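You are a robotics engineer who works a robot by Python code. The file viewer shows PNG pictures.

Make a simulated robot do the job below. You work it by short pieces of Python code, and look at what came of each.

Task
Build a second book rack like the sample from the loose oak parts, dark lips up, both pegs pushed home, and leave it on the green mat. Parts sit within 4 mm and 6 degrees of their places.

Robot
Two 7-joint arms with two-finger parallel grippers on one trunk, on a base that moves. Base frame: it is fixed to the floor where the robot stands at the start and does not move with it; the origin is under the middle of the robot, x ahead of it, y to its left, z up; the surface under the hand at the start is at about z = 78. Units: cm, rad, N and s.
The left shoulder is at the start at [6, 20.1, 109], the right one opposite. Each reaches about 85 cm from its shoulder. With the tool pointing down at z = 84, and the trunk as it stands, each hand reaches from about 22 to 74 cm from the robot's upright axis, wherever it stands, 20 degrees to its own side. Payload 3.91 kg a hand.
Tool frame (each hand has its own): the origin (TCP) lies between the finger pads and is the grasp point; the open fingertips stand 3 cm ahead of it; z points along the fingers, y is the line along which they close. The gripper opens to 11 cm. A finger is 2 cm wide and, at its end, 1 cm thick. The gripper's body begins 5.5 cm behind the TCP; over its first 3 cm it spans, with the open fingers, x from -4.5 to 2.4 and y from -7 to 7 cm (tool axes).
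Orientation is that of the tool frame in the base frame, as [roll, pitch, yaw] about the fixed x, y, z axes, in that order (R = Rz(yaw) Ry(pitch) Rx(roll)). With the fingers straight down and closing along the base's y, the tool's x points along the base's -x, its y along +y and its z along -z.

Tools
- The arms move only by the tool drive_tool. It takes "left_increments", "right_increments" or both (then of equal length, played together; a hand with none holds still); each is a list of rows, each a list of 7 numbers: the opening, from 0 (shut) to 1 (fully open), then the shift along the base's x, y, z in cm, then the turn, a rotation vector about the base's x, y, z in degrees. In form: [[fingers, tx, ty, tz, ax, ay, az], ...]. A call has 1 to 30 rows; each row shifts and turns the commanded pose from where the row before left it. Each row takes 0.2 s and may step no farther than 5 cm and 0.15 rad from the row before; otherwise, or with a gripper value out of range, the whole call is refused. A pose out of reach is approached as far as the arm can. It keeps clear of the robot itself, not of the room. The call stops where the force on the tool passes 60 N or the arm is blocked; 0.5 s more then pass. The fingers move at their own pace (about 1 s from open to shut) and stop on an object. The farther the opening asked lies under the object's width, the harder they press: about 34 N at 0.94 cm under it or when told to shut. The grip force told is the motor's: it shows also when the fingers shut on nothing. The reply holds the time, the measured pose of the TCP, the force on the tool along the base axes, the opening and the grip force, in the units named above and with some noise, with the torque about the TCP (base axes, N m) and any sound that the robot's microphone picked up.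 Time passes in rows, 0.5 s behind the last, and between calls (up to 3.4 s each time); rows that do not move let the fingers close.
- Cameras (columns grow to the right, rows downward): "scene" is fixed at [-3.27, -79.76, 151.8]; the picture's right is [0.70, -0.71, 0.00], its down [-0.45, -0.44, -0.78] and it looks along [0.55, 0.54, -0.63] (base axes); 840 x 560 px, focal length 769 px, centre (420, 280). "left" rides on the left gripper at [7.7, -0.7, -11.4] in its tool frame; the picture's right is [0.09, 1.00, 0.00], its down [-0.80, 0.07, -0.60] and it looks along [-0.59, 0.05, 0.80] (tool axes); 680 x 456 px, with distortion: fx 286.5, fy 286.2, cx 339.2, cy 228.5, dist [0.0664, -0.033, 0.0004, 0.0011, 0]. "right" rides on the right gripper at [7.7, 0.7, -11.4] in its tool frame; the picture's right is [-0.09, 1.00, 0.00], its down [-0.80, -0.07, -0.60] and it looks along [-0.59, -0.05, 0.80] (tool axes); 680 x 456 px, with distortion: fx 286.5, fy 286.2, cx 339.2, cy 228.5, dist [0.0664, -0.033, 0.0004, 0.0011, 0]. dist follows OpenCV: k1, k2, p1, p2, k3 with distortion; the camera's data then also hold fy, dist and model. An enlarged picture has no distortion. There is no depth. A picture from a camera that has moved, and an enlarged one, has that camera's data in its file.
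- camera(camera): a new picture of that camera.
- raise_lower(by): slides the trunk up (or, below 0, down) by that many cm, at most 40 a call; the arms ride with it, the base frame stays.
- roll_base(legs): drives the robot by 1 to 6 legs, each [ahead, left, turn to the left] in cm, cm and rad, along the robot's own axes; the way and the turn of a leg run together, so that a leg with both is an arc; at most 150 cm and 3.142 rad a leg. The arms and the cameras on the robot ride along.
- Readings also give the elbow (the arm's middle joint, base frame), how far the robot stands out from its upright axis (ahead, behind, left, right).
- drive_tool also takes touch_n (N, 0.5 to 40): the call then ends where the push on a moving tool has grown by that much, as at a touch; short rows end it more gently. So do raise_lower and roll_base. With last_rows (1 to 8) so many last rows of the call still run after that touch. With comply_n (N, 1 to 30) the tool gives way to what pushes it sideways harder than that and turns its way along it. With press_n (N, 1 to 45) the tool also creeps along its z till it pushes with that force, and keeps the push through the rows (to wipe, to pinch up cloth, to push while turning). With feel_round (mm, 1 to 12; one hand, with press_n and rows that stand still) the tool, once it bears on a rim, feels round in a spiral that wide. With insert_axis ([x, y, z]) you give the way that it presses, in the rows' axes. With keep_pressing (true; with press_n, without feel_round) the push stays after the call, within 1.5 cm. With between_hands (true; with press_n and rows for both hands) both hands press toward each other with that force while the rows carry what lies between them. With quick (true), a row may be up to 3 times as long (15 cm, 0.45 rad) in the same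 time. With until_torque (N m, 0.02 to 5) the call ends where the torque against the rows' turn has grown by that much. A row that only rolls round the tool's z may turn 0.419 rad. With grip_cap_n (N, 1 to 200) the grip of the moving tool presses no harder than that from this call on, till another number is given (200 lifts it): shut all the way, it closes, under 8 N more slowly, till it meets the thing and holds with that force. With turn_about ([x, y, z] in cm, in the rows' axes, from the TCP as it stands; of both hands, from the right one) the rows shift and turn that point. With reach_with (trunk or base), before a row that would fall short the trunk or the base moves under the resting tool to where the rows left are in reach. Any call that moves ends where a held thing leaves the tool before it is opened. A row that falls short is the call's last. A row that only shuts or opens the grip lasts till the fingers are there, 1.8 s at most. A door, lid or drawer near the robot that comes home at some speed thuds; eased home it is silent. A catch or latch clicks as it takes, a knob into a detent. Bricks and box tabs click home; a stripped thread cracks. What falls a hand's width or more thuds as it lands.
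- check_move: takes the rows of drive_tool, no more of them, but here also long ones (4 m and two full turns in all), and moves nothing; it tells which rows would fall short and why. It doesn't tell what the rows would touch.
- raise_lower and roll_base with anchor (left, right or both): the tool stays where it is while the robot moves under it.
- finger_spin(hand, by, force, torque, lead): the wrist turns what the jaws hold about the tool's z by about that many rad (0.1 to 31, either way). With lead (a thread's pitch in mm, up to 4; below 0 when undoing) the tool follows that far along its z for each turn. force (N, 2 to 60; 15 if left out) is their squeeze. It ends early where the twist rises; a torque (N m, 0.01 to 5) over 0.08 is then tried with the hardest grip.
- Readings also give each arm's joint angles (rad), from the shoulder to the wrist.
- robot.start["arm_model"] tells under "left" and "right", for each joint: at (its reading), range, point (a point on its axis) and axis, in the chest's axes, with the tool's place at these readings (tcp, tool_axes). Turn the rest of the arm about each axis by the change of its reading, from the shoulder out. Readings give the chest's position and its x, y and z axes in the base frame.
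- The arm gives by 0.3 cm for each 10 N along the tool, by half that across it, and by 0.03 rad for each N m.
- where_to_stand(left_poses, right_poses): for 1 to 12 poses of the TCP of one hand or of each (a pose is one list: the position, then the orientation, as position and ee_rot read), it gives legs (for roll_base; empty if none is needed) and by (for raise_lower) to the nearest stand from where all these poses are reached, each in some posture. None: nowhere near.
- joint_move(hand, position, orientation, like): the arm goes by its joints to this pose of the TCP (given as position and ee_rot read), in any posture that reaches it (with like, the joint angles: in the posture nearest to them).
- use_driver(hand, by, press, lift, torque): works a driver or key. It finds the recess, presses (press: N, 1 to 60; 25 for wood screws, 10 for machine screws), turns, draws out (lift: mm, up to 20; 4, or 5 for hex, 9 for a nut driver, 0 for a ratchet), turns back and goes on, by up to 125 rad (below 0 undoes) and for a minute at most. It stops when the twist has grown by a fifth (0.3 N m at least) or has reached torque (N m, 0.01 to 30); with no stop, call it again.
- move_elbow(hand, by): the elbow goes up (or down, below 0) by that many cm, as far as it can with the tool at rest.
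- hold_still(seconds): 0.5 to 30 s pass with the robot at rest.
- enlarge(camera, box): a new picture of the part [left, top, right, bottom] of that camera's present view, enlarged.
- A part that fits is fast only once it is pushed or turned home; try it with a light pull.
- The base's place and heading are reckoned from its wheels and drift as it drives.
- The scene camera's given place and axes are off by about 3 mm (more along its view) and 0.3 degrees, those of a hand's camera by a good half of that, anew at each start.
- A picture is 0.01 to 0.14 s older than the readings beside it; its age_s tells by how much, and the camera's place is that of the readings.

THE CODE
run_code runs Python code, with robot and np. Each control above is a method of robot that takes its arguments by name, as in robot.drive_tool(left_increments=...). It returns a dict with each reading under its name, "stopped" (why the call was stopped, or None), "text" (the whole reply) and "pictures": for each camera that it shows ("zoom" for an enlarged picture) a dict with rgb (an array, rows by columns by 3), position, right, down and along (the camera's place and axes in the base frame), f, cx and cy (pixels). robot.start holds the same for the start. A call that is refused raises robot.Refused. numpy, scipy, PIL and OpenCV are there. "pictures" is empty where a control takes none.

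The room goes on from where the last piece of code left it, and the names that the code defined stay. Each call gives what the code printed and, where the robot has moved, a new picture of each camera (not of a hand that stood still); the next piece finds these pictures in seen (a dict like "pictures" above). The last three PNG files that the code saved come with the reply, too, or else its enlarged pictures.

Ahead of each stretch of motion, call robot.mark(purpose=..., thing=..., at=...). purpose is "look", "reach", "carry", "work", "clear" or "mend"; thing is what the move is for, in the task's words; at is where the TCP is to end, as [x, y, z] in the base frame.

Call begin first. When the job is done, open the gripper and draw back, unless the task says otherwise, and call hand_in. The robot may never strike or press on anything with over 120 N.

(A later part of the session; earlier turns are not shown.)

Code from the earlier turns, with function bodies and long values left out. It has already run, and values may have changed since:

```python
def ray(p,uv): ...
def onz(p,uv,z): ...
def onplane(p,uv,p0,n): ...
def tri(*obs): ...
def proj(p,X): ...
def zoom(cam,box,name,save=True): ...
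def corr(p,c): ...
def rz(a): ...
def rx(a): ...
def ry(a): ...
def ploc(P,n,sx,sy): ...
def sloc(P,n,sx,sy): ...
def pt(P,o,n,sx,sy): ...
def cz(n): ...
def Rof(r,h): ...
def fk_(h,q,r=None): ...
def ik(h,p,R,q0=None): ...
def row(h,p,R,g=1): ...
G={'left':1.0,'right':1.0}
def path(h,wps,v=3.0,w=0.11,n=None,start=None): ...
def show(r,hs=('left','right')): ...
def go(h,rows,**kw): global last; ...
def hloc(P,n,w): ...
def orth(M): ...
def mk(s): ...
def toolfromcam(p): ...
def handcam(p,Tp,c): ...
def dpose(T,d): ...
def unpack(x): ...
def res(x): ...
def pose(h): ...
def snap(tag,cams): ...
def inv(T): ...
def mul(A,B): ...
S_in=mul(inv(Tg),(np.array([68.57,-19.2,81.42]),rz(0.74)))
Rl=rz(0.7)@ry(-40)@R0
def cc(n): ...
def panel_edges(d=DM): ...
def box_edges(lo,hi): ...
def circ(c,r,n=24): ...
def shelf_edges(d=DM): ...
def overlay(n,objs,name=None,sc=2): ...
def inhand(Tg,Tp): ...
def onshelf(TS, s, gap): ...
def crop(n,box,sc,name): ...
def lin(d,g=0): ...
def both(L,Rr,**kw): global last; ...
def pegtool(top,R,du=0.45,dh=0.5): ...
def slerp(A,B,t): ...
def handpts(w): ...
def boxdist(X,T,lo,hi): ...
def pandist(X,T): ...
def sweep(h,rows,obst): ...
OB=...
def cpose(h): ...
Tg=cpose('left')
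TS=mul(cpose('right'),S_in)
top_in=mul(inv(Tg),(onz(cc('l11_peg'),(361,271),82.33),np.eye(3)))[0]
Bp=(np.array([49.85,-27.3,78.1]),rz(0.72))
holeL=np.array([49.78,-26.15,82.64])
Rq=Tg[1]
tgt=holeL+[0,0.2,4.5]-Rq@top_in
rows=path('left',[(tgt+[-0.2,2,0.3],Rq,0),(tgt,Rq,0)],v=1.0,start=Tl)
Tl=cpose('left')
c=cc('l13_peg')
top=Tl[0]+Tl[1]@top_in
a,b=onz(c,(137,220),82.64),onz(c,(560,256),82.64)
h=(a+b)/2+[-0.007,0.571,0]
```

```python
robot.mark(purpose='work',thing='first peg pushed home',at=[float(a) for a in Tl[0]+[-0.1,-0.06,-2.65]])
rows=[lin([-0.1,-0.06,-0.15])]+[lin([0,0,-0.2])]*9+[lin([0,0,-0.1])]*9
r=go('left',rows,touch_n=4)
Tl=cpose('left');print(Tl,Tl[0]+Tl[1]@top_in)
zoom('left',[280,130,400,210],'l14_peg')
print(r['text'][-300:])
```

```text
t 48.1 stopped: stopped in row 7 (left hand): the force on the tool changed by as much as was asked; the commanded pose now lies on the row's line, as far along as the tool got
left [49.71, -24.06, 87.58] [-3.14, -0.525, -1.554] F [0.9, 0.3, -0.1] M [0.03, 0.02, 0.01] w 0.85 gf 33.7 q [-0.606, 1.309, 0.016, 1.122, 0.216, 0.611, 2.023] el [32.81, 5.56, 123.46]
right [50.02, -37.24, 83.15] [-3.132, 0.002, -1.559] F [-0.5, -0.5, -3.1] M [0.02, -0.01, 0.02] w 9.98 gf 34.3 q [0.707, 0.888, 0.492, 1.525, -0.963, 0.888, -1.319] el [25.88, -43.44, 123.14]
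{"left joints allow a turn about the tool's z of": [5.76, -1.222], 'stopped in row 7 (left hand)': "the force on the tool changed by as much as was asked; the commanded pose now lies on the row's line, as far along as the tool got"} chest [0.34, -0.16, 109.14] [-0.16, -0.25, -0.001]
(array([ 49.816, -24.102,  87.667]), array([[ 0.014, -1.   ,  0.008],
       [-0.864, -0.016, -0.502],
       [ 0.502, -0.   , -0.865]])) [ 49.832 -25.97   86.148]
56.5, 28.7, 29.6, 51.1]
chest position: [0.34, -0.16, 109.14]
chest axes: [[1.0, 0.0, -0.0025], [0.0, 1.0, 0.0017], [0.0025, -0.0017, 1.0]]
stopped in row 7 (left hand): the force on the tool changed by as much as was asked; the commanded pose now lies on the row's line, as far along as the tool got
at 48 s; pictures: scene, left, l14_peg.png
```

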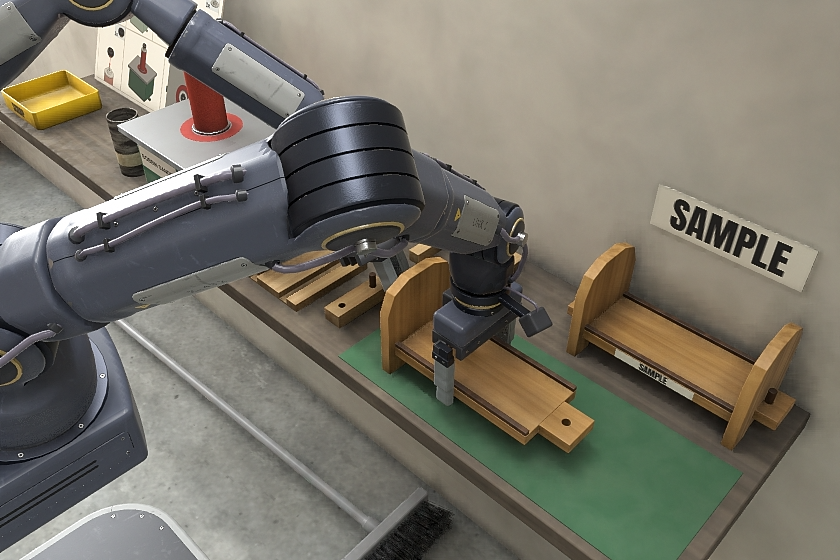

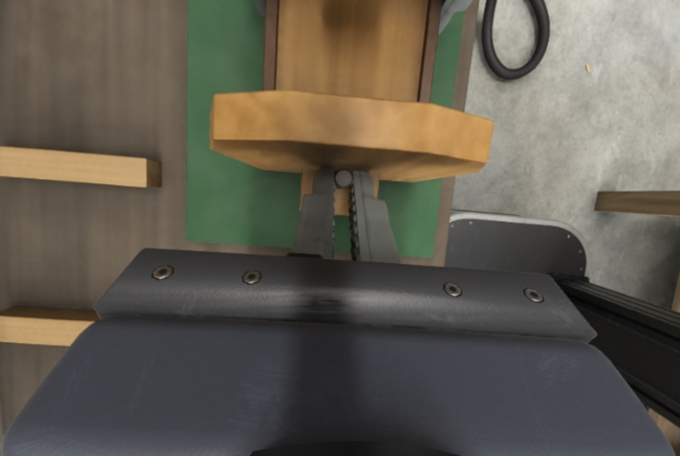

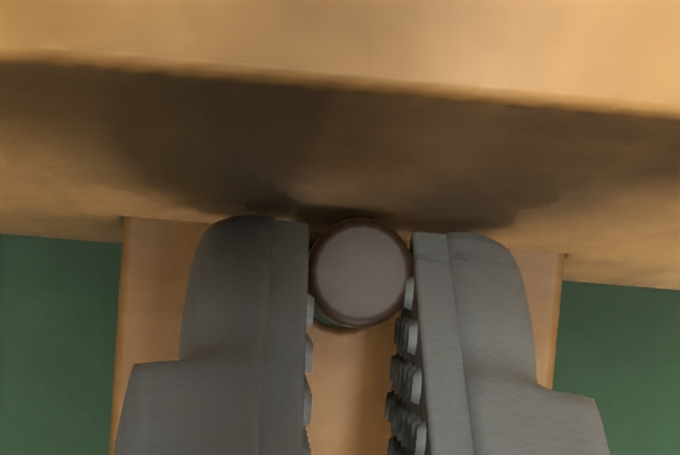

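```python
crop('l13_peg',(280,195,440,355),6,'c1')
crop('l14_peg',(280,195,440,355),6,'c2')
c=cc('l14_peg'); top=Tl[0]+Tl[1]@top_in
a,b=onz(c,(122,216),82.64),onz(c,(565,254),82.64); print(np.linalg.norm(a-b))
h=(a+b)/2+[-0.007,0.571,0]; print(h,top,h-top)
print('panel top edge',onz(c,(345,88),92.1)-top)
zoom('scene',[350,245,560,385],'s14_panel',False)
overlay('s14_panel',[(Bp,panel_edges()),(TS,shelf_edges())])
```

```text
5.041741765521032
[ 49.851 -26.007  82.64 ] [ 49.832 -25.97   86.148] [ 0.019 -0.037 -3.508]
panel top edge [ 0.507 -0.606  5.952]
at 48 s; pictures: c1.png, c2.png, s14_panel_o.png
```

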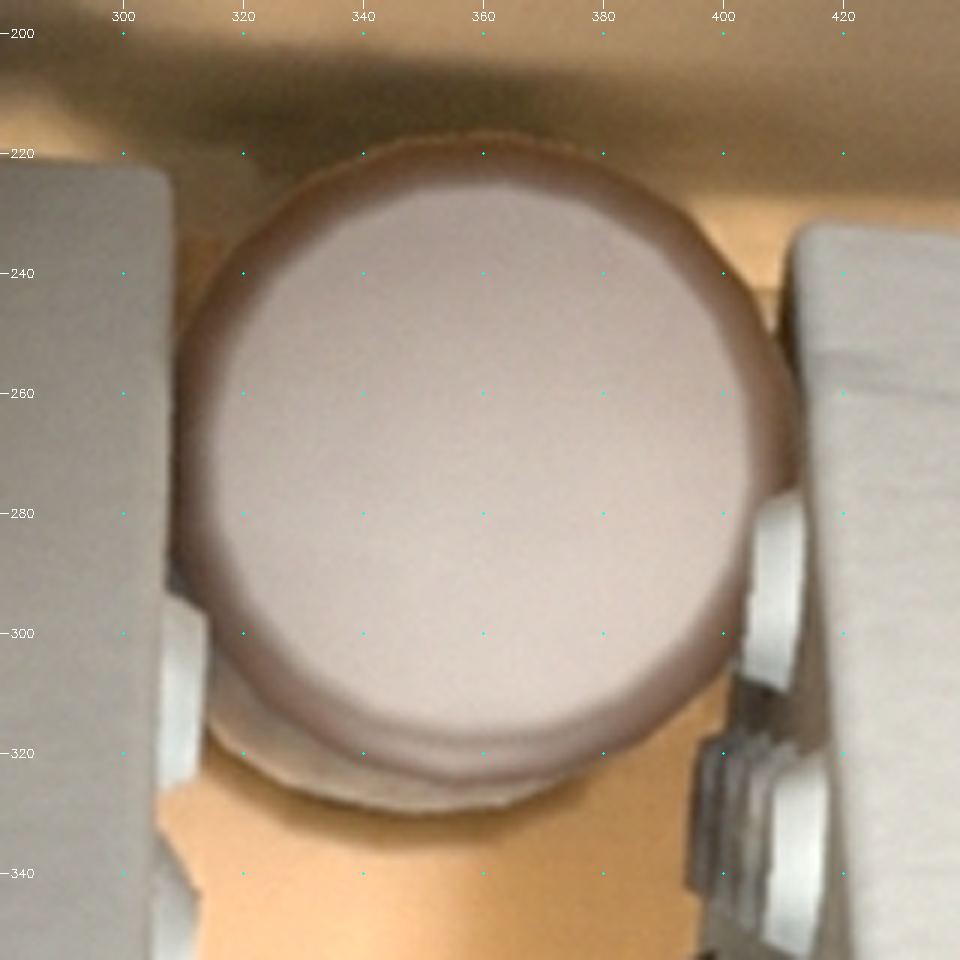

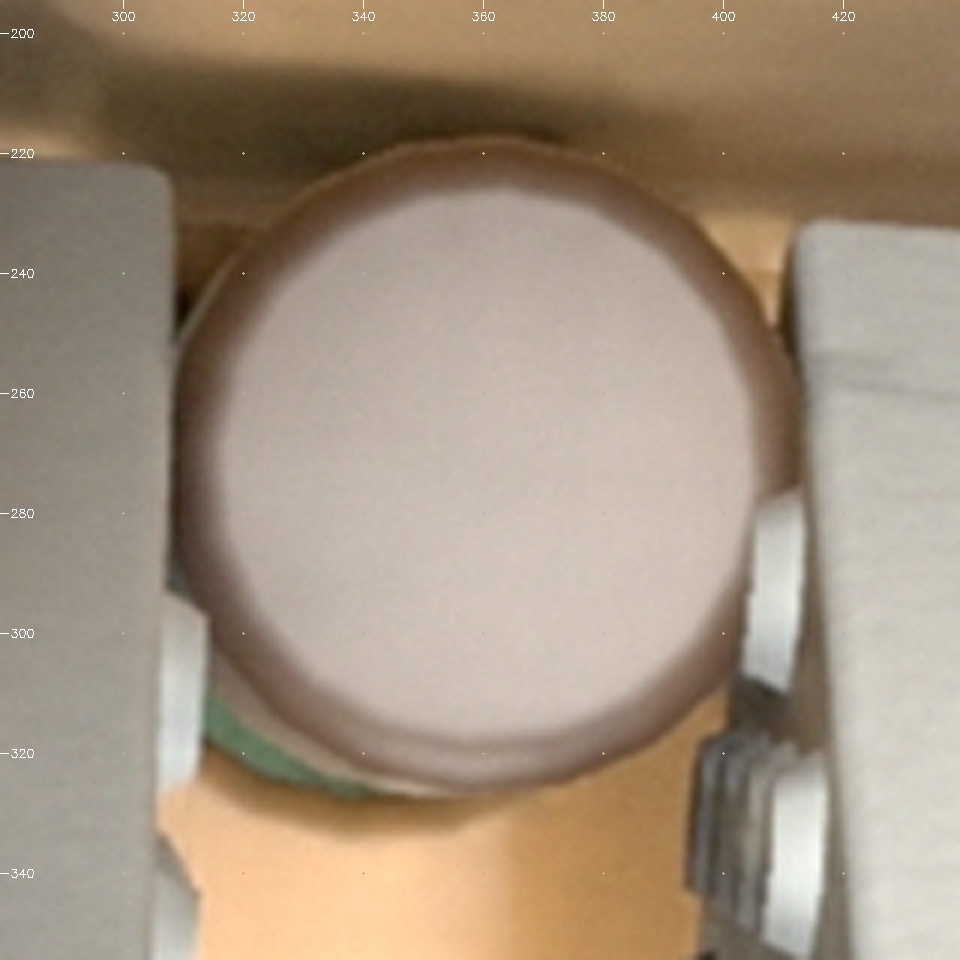

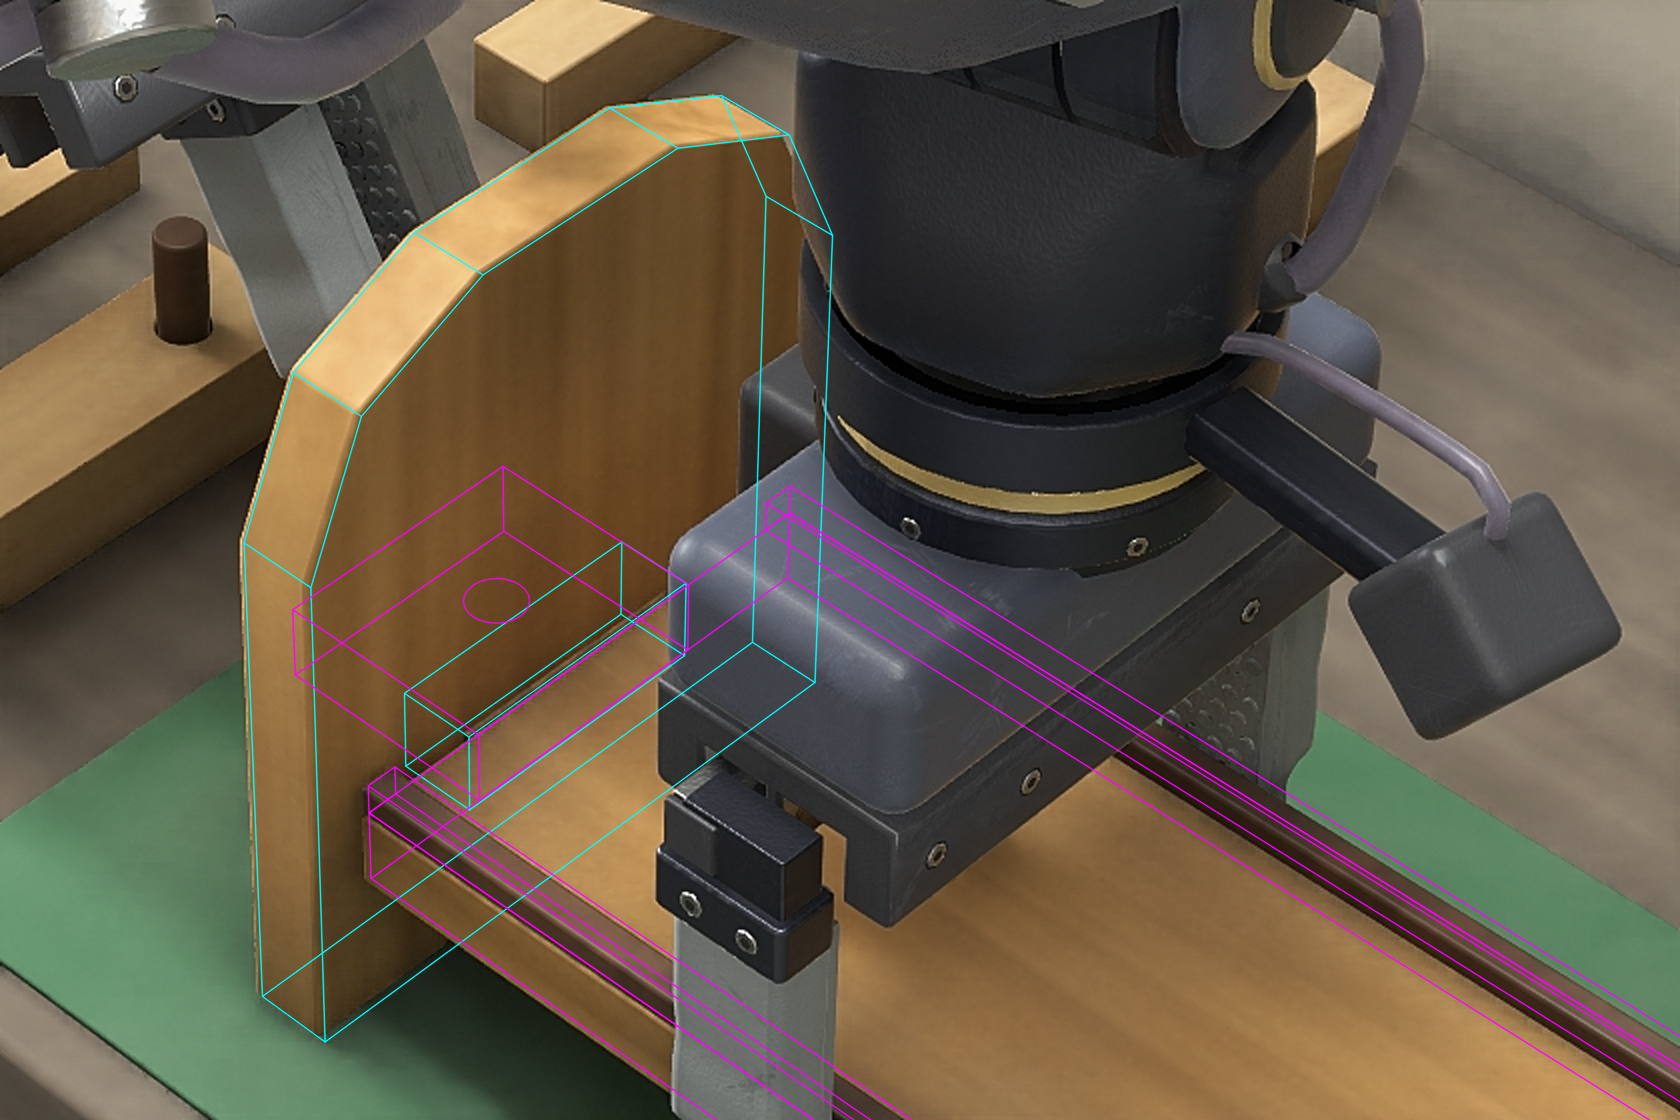

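```python
rows=[lin([0,-0.02,-0.15])]*2+[lin([0,0,-0.15])]*6+[lin([0,0,-0.1])]*7
r=go('left',rows,touch_n=5)
Tl=cpose('left');print(Tl,Tl[0]+Tl[1]@top_in)
zoom('left',[280,130,400,210],'l15_peg')
print(r['text'][-300:])
```

```text
t 49.3 stopped: stopped in row 3 (left hand): the force on the tool changed by as much as was asked; the commanded pose now lies on the row's line, as far along as the tool got
left [49.75, -24.12, 87.6] [3.132, -0.517, -1.551] F [0.2, 0.7, 0.8] M [0.02, 0.02, -0.04] w 0.85 gf 34.4 q [-0.609, 1.314, 0.01, 1.108, 0.216, 0.628, 2.03] el [32.93, 5.52, 123.65]
right [49.92, -37.2, 82.95] [-3.132, 0.0, -1.562] F [0.3, -0.5, -2.6] M [0.01, -0.01, -0.03] w 9.98 gf 33.4 q [0.707, 0.888, 0.492, 1.525, -0.965, 0.887, -1.318] el [26.21, -43.6, 123.15]
{"left joints allow a turn about the tool's z of": [5.76, -1.222], 'stopped in row 3 (left hand)': "the force on the tool changed by as much as was asked; the commanded pose now lies on the row's line, as far along as the tool got"} chest [0.34, -0.15, 109.14] [-0.16, -0.25, -0.001]
(array([ 49.85 , -24.157,  87.609]), array([[ 0.017, -1.   ,  0.002],
       [-0.868, -0.016, -0.496],
       [ 0.496,  0.007, -0.868]])) [ 49.854 -26.014  86.077]
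56.5, 28.7, 29.6, 51.1]
chest position: [0.34, -0.15, 109.14]
chest axes: [[1.0, 0.0, -0.0026], [0.0, 1.0, 0.0017], [0.0026, -0.0017, 1.0]]
stopped in row 3 (left hand): the force on the tool changed by as much as was asked; the commanded pose now lies on the row's line, as far along as the tool got
at 49 s; pictures: scene, l15_peg.png
```

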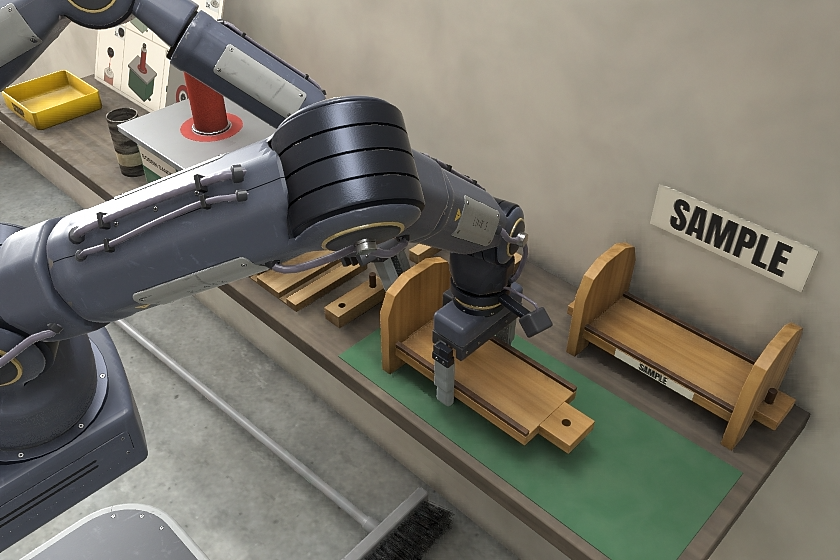

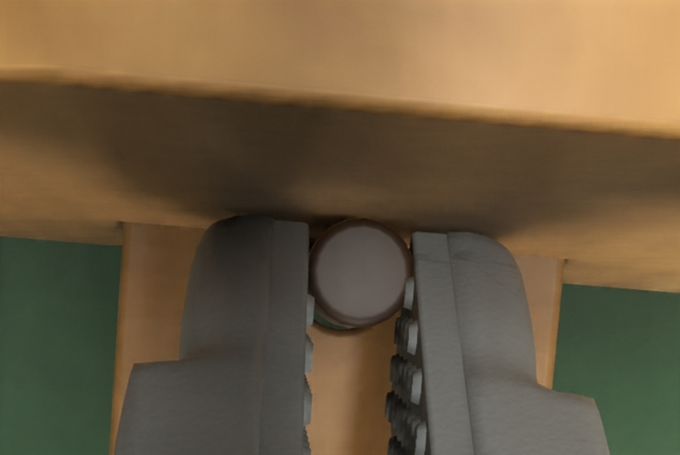

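```python
rows=[lin([0,0,-0.1])]*21
r=go('left',rows,touch_n=14)
Tl=cpose('left');print(Tl,Tl[0]+Tl[1]@top_in)
zoom('left',[280,130,400,210],'l16_peg')
crop('l16_peg',(280,195,440,355),6,'c2')
print(r['text'][-300:])
```

```text
t 53.1 stopped: stopped in row 17 (left hand): the force on the tool changed by as much as was asked; the commanded pose now lies on the row's line, as far along as the tool got
left [49.75, -24.12, 86.64] [3.139, -0.523, -1.554] F [-1.2, -0.6, 0.8] M [-0.07, -0.01, -0.02] w 0.84 gf 34.0 q [-0.6, 1.328, 0.016, 1.114, 0.222, 0.604, 2.012] el [33.15, 5.54, 122.88]
right [49.91, -37.2, 82.95] [-3.132, 0.0, -1.562] F [0.4, 0.4, -4.2] M [-0.01, 0.02, -0.06] w 9.98 gf 34.1 q [0.707, 0.888, 0.492, 1.525, -0.965, 0.888, -1.318] el [26.21, -43.6, 123.15]
{"left joints allow a turn about the tool's z of": [5.76, -1.222], 'stopped in row 17 (left hand)': "the force on the tool changed by as much as was asked; the commanded pose now lies on the row's line, as far along as the tool got"} chest [0.33, -0.16, 109.13] [-0.16, -0.25, -0.001]
(array([ 49.811, -24.174,  86.72 ]), array([[ 0.015, -1.   ,  0.005],
       [-0.865, -0.015, -0.502],
       [ 0.502,  0.003, -0.865]])) [ 49.82  -26.041  85.2  ]
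6.4, 28.7, 29.6, 51.1]
chest position: [0.33, -0.16, 109.13]
chest axes: [[1.0, 0.0, -0.0025], [0.0, 1.0, 0.0017], [0.0025, -0.0017, 1.0]]
stopped in row 17 (left hand): the force on the tool changed by as much as was asked; the commanded pose now lies on the row's line, as far along as the tool got
at 53 s; pictures: scene, left, l16_peg.png, c2.png
```

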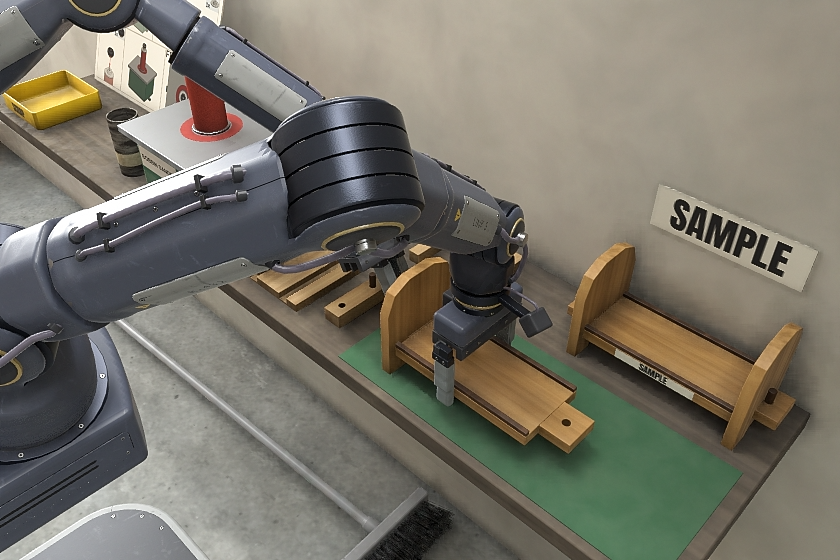

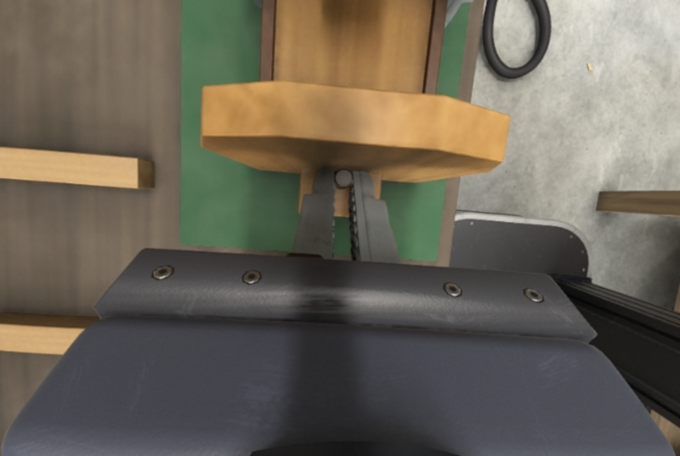

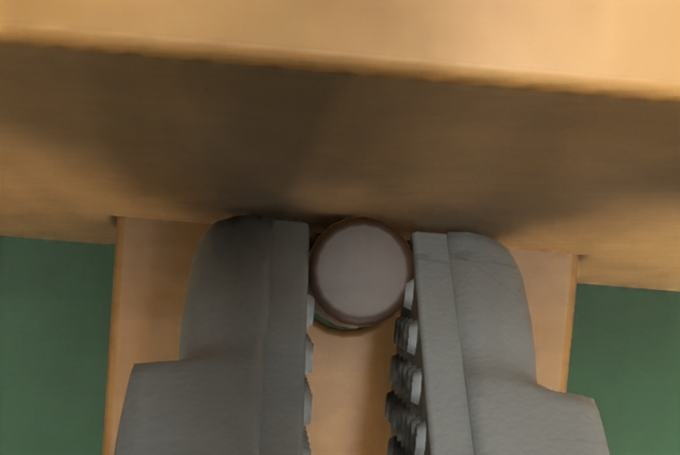

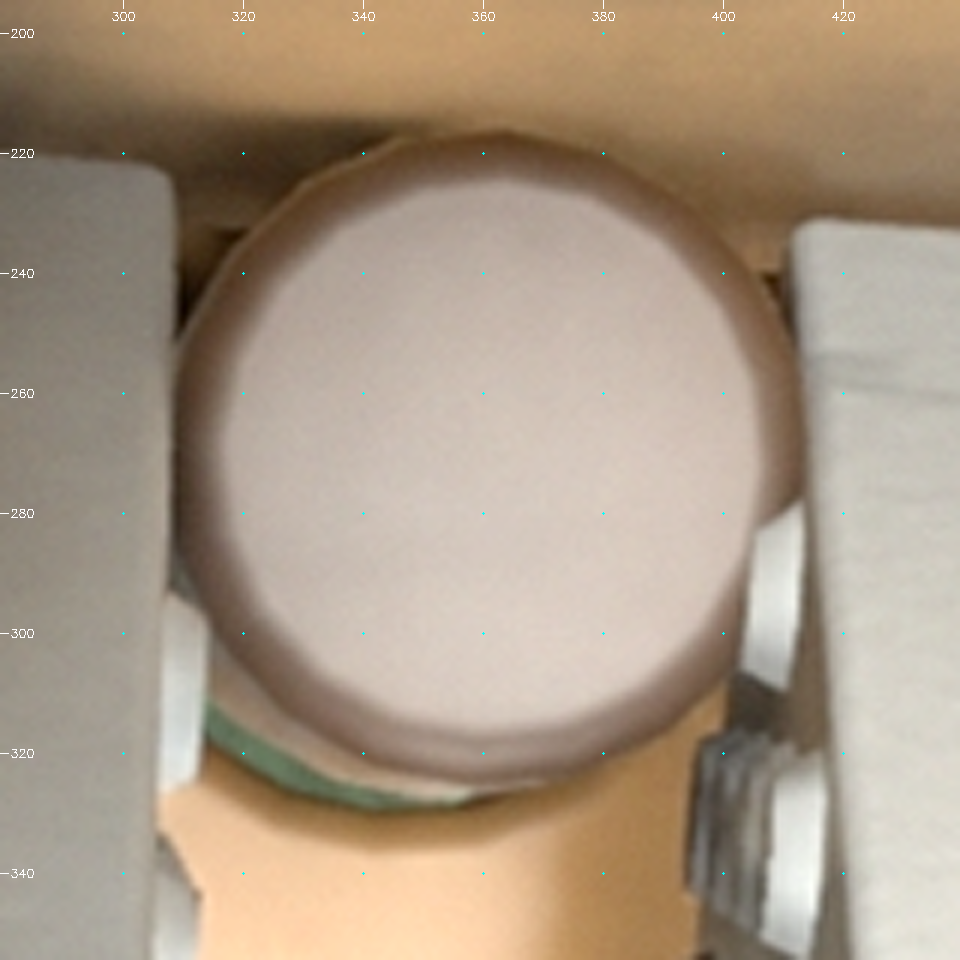

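```python
rows=[lin([0,0,-0.15])]*4+[lin([0,0,-0.1])]*15
r=go('left',rows,touch_n=28)
Tl=cpose('left');print(Tl,Tl[0]+Tl[1]@top_in)
zoom('left',[280,130,400,210],'l17_peg')
crop('l17_peg',(280,195,440,355),6,'c2')
print(r['text'][-300:])
```

```text
t 57.1 stopped: None
left [49.7, -24.15, 85.78] [-3.139, -0.541, -1.556] F [-1.3, 1.7, 23.0] M [-0.24, 0.08, -0.06] w 0.84 gf 34.0 q [-0.583, 1.349, 0.03, 1.114, 0.229, 0.576, 1.988] el [33.46, 5.39, 122.23]
right [49.88, -37.19, 83.0] [-3.137, -0.004, -1.561] F [1.5, 0.6, -1.7] M [-0.16, 0.14, -0.08] w 9.98 gf 34.8 q [0.7, 0.892, 0.487, 1.52, -0.967, 0.894, -1.314] el [26.23, -43.1, 123.18]
{"left joints allow a turn about the tool's z of": [5.76, -1.396], 'heard': 'snap'} chest [0.15, -0.08, 108.94] [-0.16, -0.25, -0.001]
(array([ 49.846, -24.209,  85.803]), array([[ 0.013, -1.   ,  0.01 ],
       [-0.856, -0.016, -0.517],
       [ 0.517, -0.002, -0.856]])) [ 49.866 -26.102  84.315]
urn about the tool's z of: [5.76, -1.396]
trunk travel left (down, up): [-53.4, 5.6]
robot x, y, heading: [-0.16, -0.25, -0.001]
stands out: [56.4, 28.7, 29.7, 50.9]
chest position: [0.15, -0.08, 108.94]
chest axes: [[1.0, 0.0001, -0.0012], [-0.0001, 1.0, 0.0008], [0.0012, -0.0008, 1.0]]
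heard: snap
at 57 s; pictures: scene, left, l17_peg.png, c2.png
```

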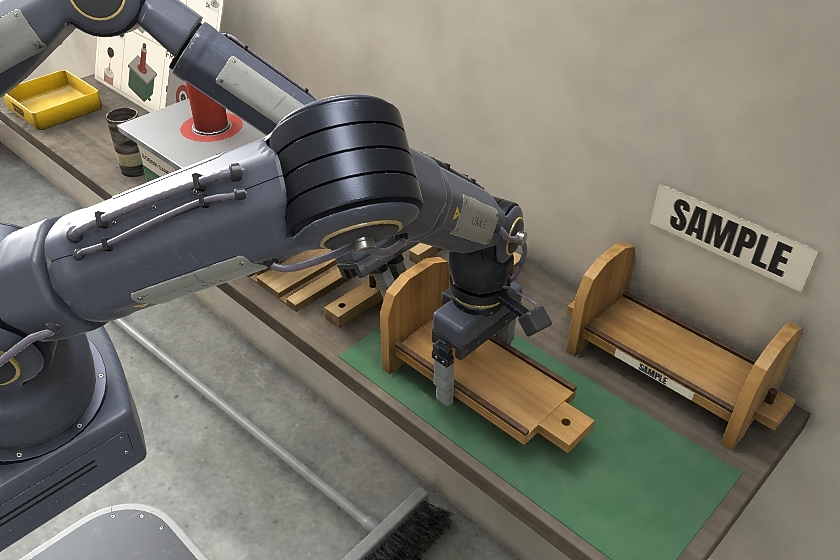

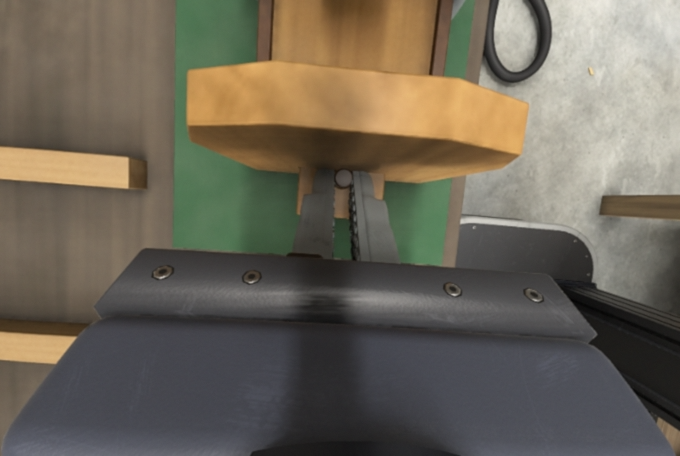

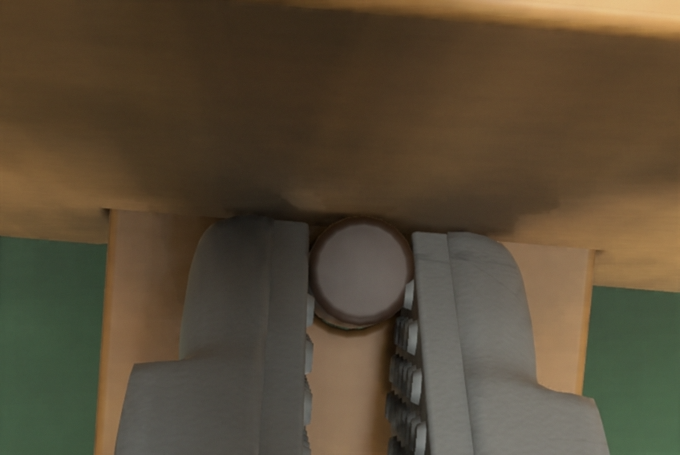

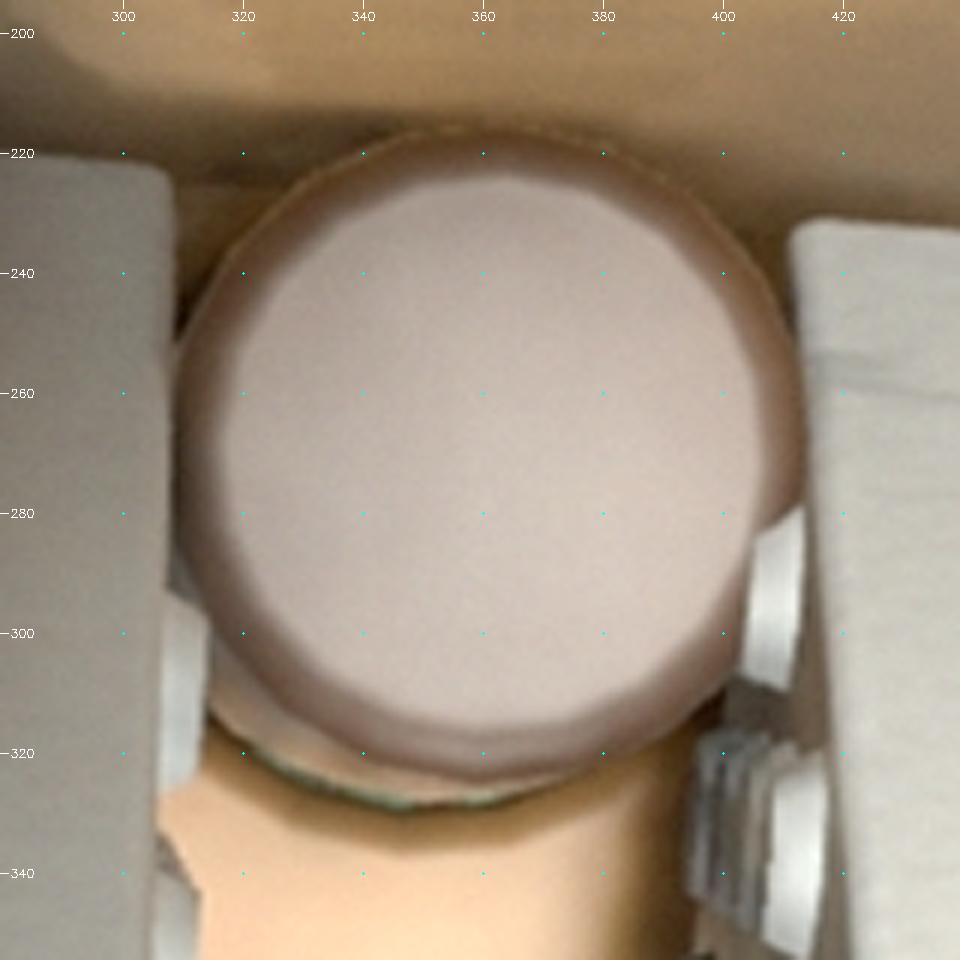

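```python
robot.mark(purpose='work',thing='first peg, light check pull',at=[49.8,-24.2,86.1])
rows=[lin([0,0,0.25])]*3+[lin([0,0,0.1])]*4+[lin([0,0,0])]*2
r=go('left',rows)
Tl=cpose('left');print(Tl,Tl[0]+Tl[1]@top_in)
zoom('left',[280,130,400,210],'l18_peg')
zoom('scene',[350,245,620,455],'s18_panel',False)
TS=mul(pose('right'),S_in);print(TS)
overlay('s18_panel',[(Bp,panel_edges()),(TS,shelf_edges())])
```

```text
t 59.0 stopped: None
left [49.7, -24.12, 85.93] [3.139, -0.524, -1.552] F [0.6, -2.0, 1.1] M [-0.07, -0.04, 0.08] w 0.84 gf 34.2 q [-0.599, 1.344, 0.014, 1.114, 0.225, 0.588, 2.005] el [33.23, 5.18, 122.67]
right [49.89, -37.17, 82.97] [-3.136, 0.002, -1.558] F [-1.3, 1.0, -3.2] M [0.02, 0.0, 0.01] w 9.98 gf 33.6 q [0.707, 0.887, 0.492, 1.527, -0.963, 0.888, -1.319] el [25.8, -43.34, 123.04]
{'left_mean force': [0.53, -1.41, 0.88], 'right_mean force': [-0.55, 1.57, -3.4], "left joints allow a turn about the tool's z of": [5.76, -1.396]} chest [0.28, -0.25, 109.06] [-0.16, -0.25, -0.001]
(array([ 49.811, -24.201,  85.959]), array([[ 0.016, -1.   ,  0.008],
       [-0.865, -0.018, -0.502],
       [ 0.502,  0.001, -0.865]])) [ 49.829 -26.068  84.438]
(array([ 49.95 , -38.627,  82.545]), array([[ 1.   , -0.012, -0.002],
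       [ 0.012,  1.   ,  0.002],
       [ 0.002, -0.002,  1.   ]]))
at 59 s; pictures: scene, l18_peg.png, s18_panel_o.png
```

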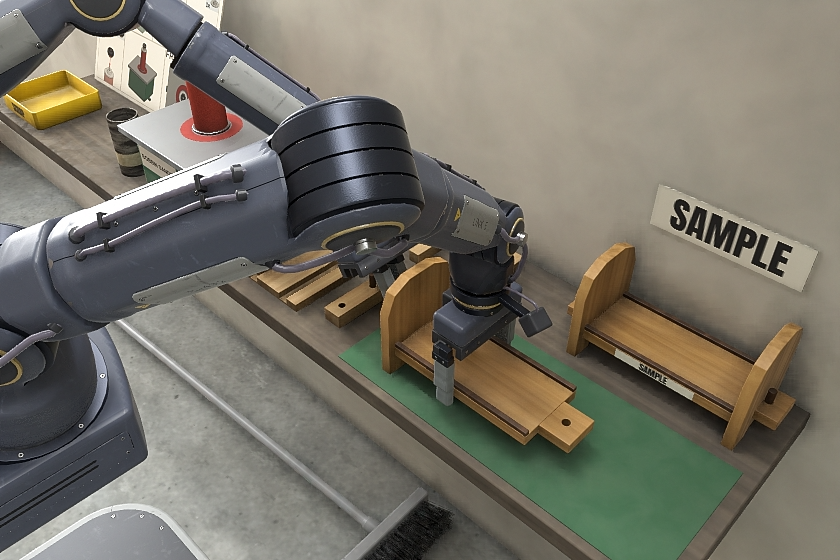

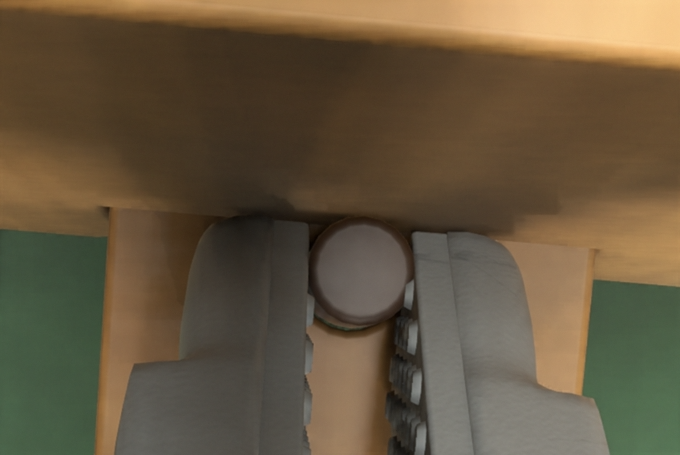

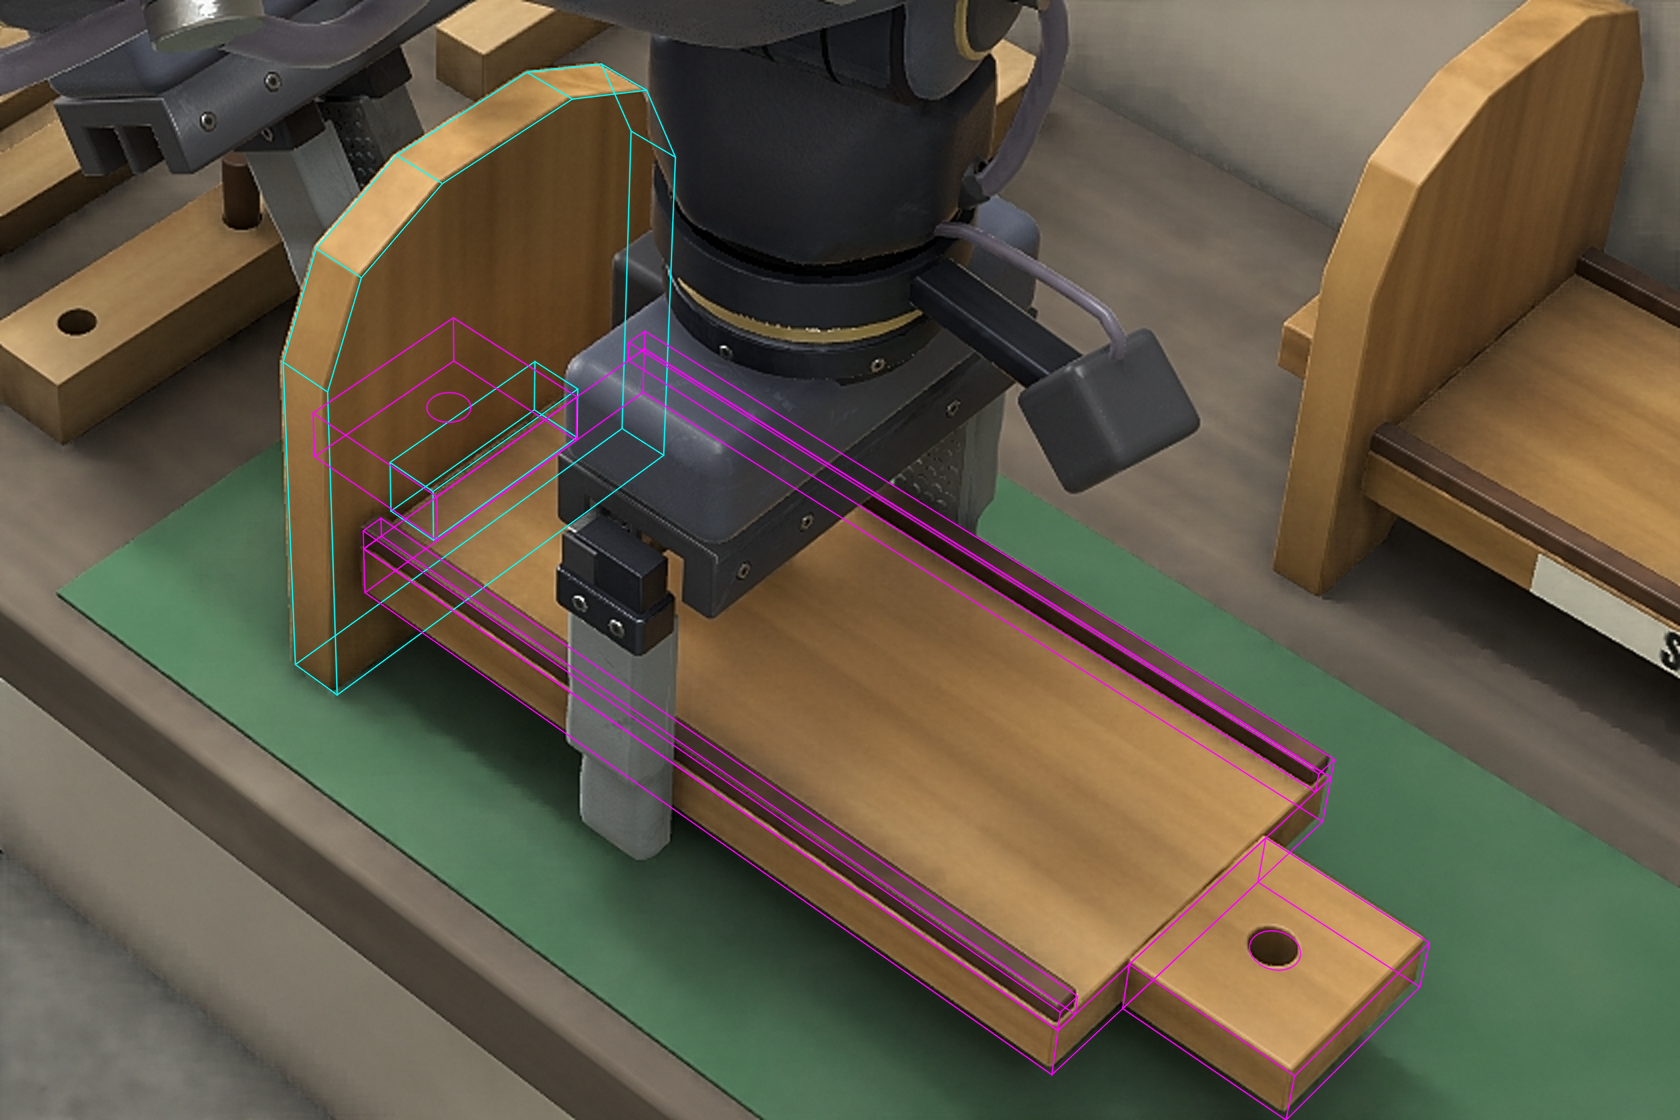

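```python
rows=[lin([0,0,0.1])]*3+[lin([0,0,0])]*2
r=go('left',rows)
Tl=cpose('left');print(Tl,Tl[0]+Tl[1]@top_in)
zoom('left',[280,130,400,210],'l19_peg')
```

```text
t 60.1 stopped: None
left [49.66, -24.3, 85.86] [3.14, -0.518, -1.553] F [0.4, -1.1, -2.3] M [0.06, -0.02, -0.01] w 0.84 gf 34.5 q [-0.604, 1.344, 0.01, 1.108, 0.225, 0.597, 2.011] el [32.92, 5.19, 122.68]
right [49.84, -37.26, 83.16] [-3.136, 0.004, -1.557] F [0.3, 1.3, -0.6] M [0.2, -0.05, 0.04] w 9.98 gf 33.6 q [0.71, 0.887, 0.496, 1.525, -0.958, 0.89, -1.326] el [25.57, -43.62, 123.09]
{'left_mean force': [0.01, -1.32, -3.07], 'right_mean force': [-0.25, 1.38, -1.49], "left joints allow a turn about the tool's z of": [5.76, -1.396]} chest [0.29, -0.25, 109.06] [-0.16, -0.25, -0.001]
(array([ 49.942, -24.134,  85.913]), array([[ 0.015, -1.   ,  0.008],
       [-0.867, -0.017, -0.497],
       [ 0.498,  0.001, -0.867]])) [ 49.957 -25.993  84.384]
at 60 s; pictures: scene, l19_peg.png
```

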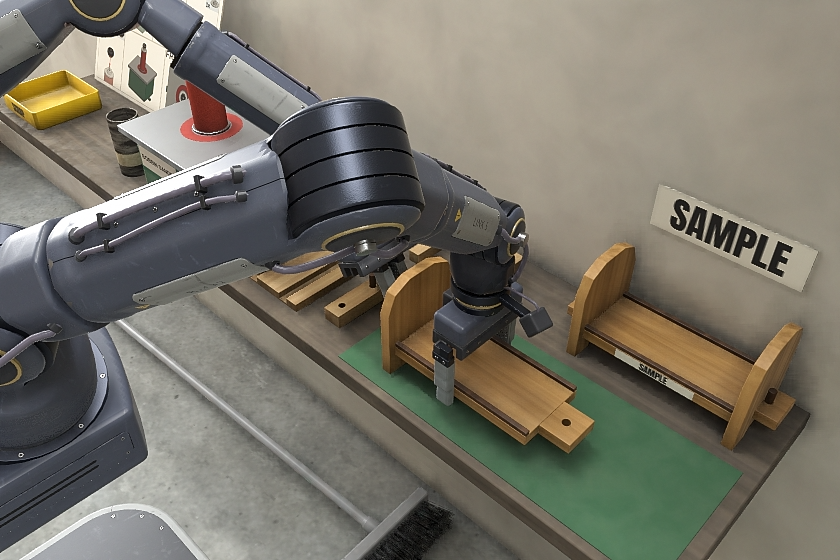

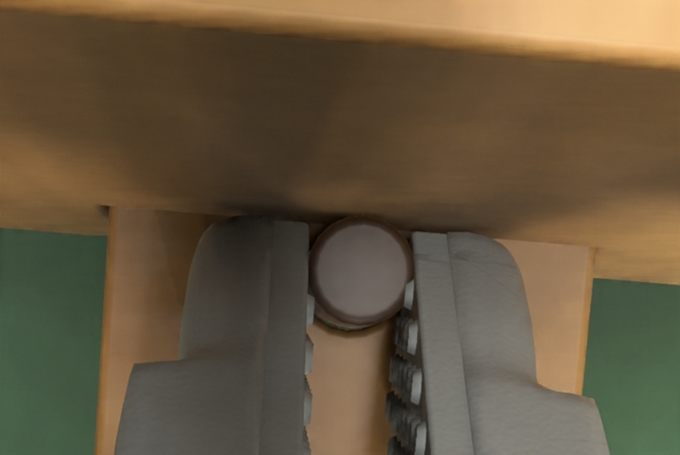

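```python
PA=(np.array([49.83,0.56,78.37]),rz(0.74)@rx(0.2))
gA=PA[0]+PA[1]@[-3.3,0,11]
p,R=pose('left'); TB=Bp; TR=pose('right')
G['left']=0.25
wps=[(p+[0,2.2,4],R,0.27),([46.5,-13,96],slerp(R,Rl,.3),0.33),([41.5,-2.5,97.5],slerp(R,Rl,.88),0.36),(gA-6.5*Rl[:,2],Rl,0.36)]
rows=path('left',wps,v=2.0,w=0.11); print(len(rows))
print(robot.check_move(left_increments=rows)['text'])
G['left']=0
sweep('left',rows,OB)
```

```text
24
every row is in reach
[ 49.8 -24.   86.3] {'B': 0.1, 'A': 12.6, 'R': 4.3, 'sander': 23.1}
[ 49.8 -23.6  87.4] {'B': 0.6, 'A': 12.8, 'R': 4.8, 'sander': 23.2}
[ 49.8 -22.7  88.9] {'B': 1.4, 'A': 13.1, 'R': 5.6, 'sander': 23.2}
[ 49.8 -21.7  90.3] {'B': 2.5, 'A': 13.1, 'R': 6.7, 'sander': 23.0}
[ 49.5 -20.3  91.6] {'B': 3.9, 'A': 12.7, 'R': 7.7, 'sander': 22.9}
[ 49.  -18.7  92.9] {'B': 5.3, 'A': 12.1, 'R': 8.5, 'sander': 22.7}
[ 48.3 -17.   94.1] {'B': 6.9, 'A': 11.3, 'R': 9.4, 'sander': 22.3}
[ 47.6 -15.4  95.1] {'B': 8.4, 'A': 10.8, 'R': 10.3, 'sander': 21.5}
[ 46.9 -13.9  95.7] {'B': 9.9, 'A': 10.5, 'R': 11.2, 'sander': 20.6}
[ 46.3 -12.6  96.1] {'B': 11.1, 'A': 10.4, 'R': 12.3, 'sander': 19.9}
[ 45.8 -11.5  96.3] {'B': 12.2, 'A': 9.4, 'R': 13.6, 'sander': 18.9}
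[ 45.1 -10.4  96.6] {'B': 13.1, 'A': 8.1, 'R': 15.0, 'sander': 18.1}
[44.5 -9.4 96.8] {'B': 14.1, 'A': 7.0, 'R': 16.7, 'sander': 17.4}
[43.9 -8.5 97. ] {'B': 15.0, 'A': 6.0, 'R': 18.4, 'sander': 16.8}
[43.3 -7.6 97.1] {'B': 15.9, 'A': 5.2, 'R': 19.4, 'sander': 16.0}
[42.7 -6.7 97.2] {'B': 16.8, 'A': 4.6, 'R': 20.2, 'sander': 15.0}
[42.3 -5.8 97.4] {'B': 17.7, 'A': 4.2, 'R': 21.1, 'sander': 14.0}
[41.9 -4.8 97.4] {'B': 18.7, 'A': 4.0, 'R': 22.2, 'sander': 13.0}
[41.6 -3.8 97.5] {'B': 19.7, 'A': 4.1, 'R': 23.3, 'sander': 12.0}
[41.5 -2.7 97.5] {'B': 20.8, 'A': 4.2, 'R': 24.6, 'sander': 11.1}
[41.6 -1.5 96.9] {'B': 21.9, 'A': 3.6, 'R': 25.8, 'sander': 9.8}
[42.  -0.5 95.5] {'B': 22.8, 'A': 2.2, 'R': 26.7, 'sander': 8.5}
[42.3  0.2 94.6] {'B': 23.3, 'A': 1.7, 'R': 27.3, 'sander': 7.7}
[42.4  0.4 94.3] {'B': 23.4, 'A': 1.6, 'R': 27.5, 'sander': 7.5}
at 60 s; pictures: scene
```

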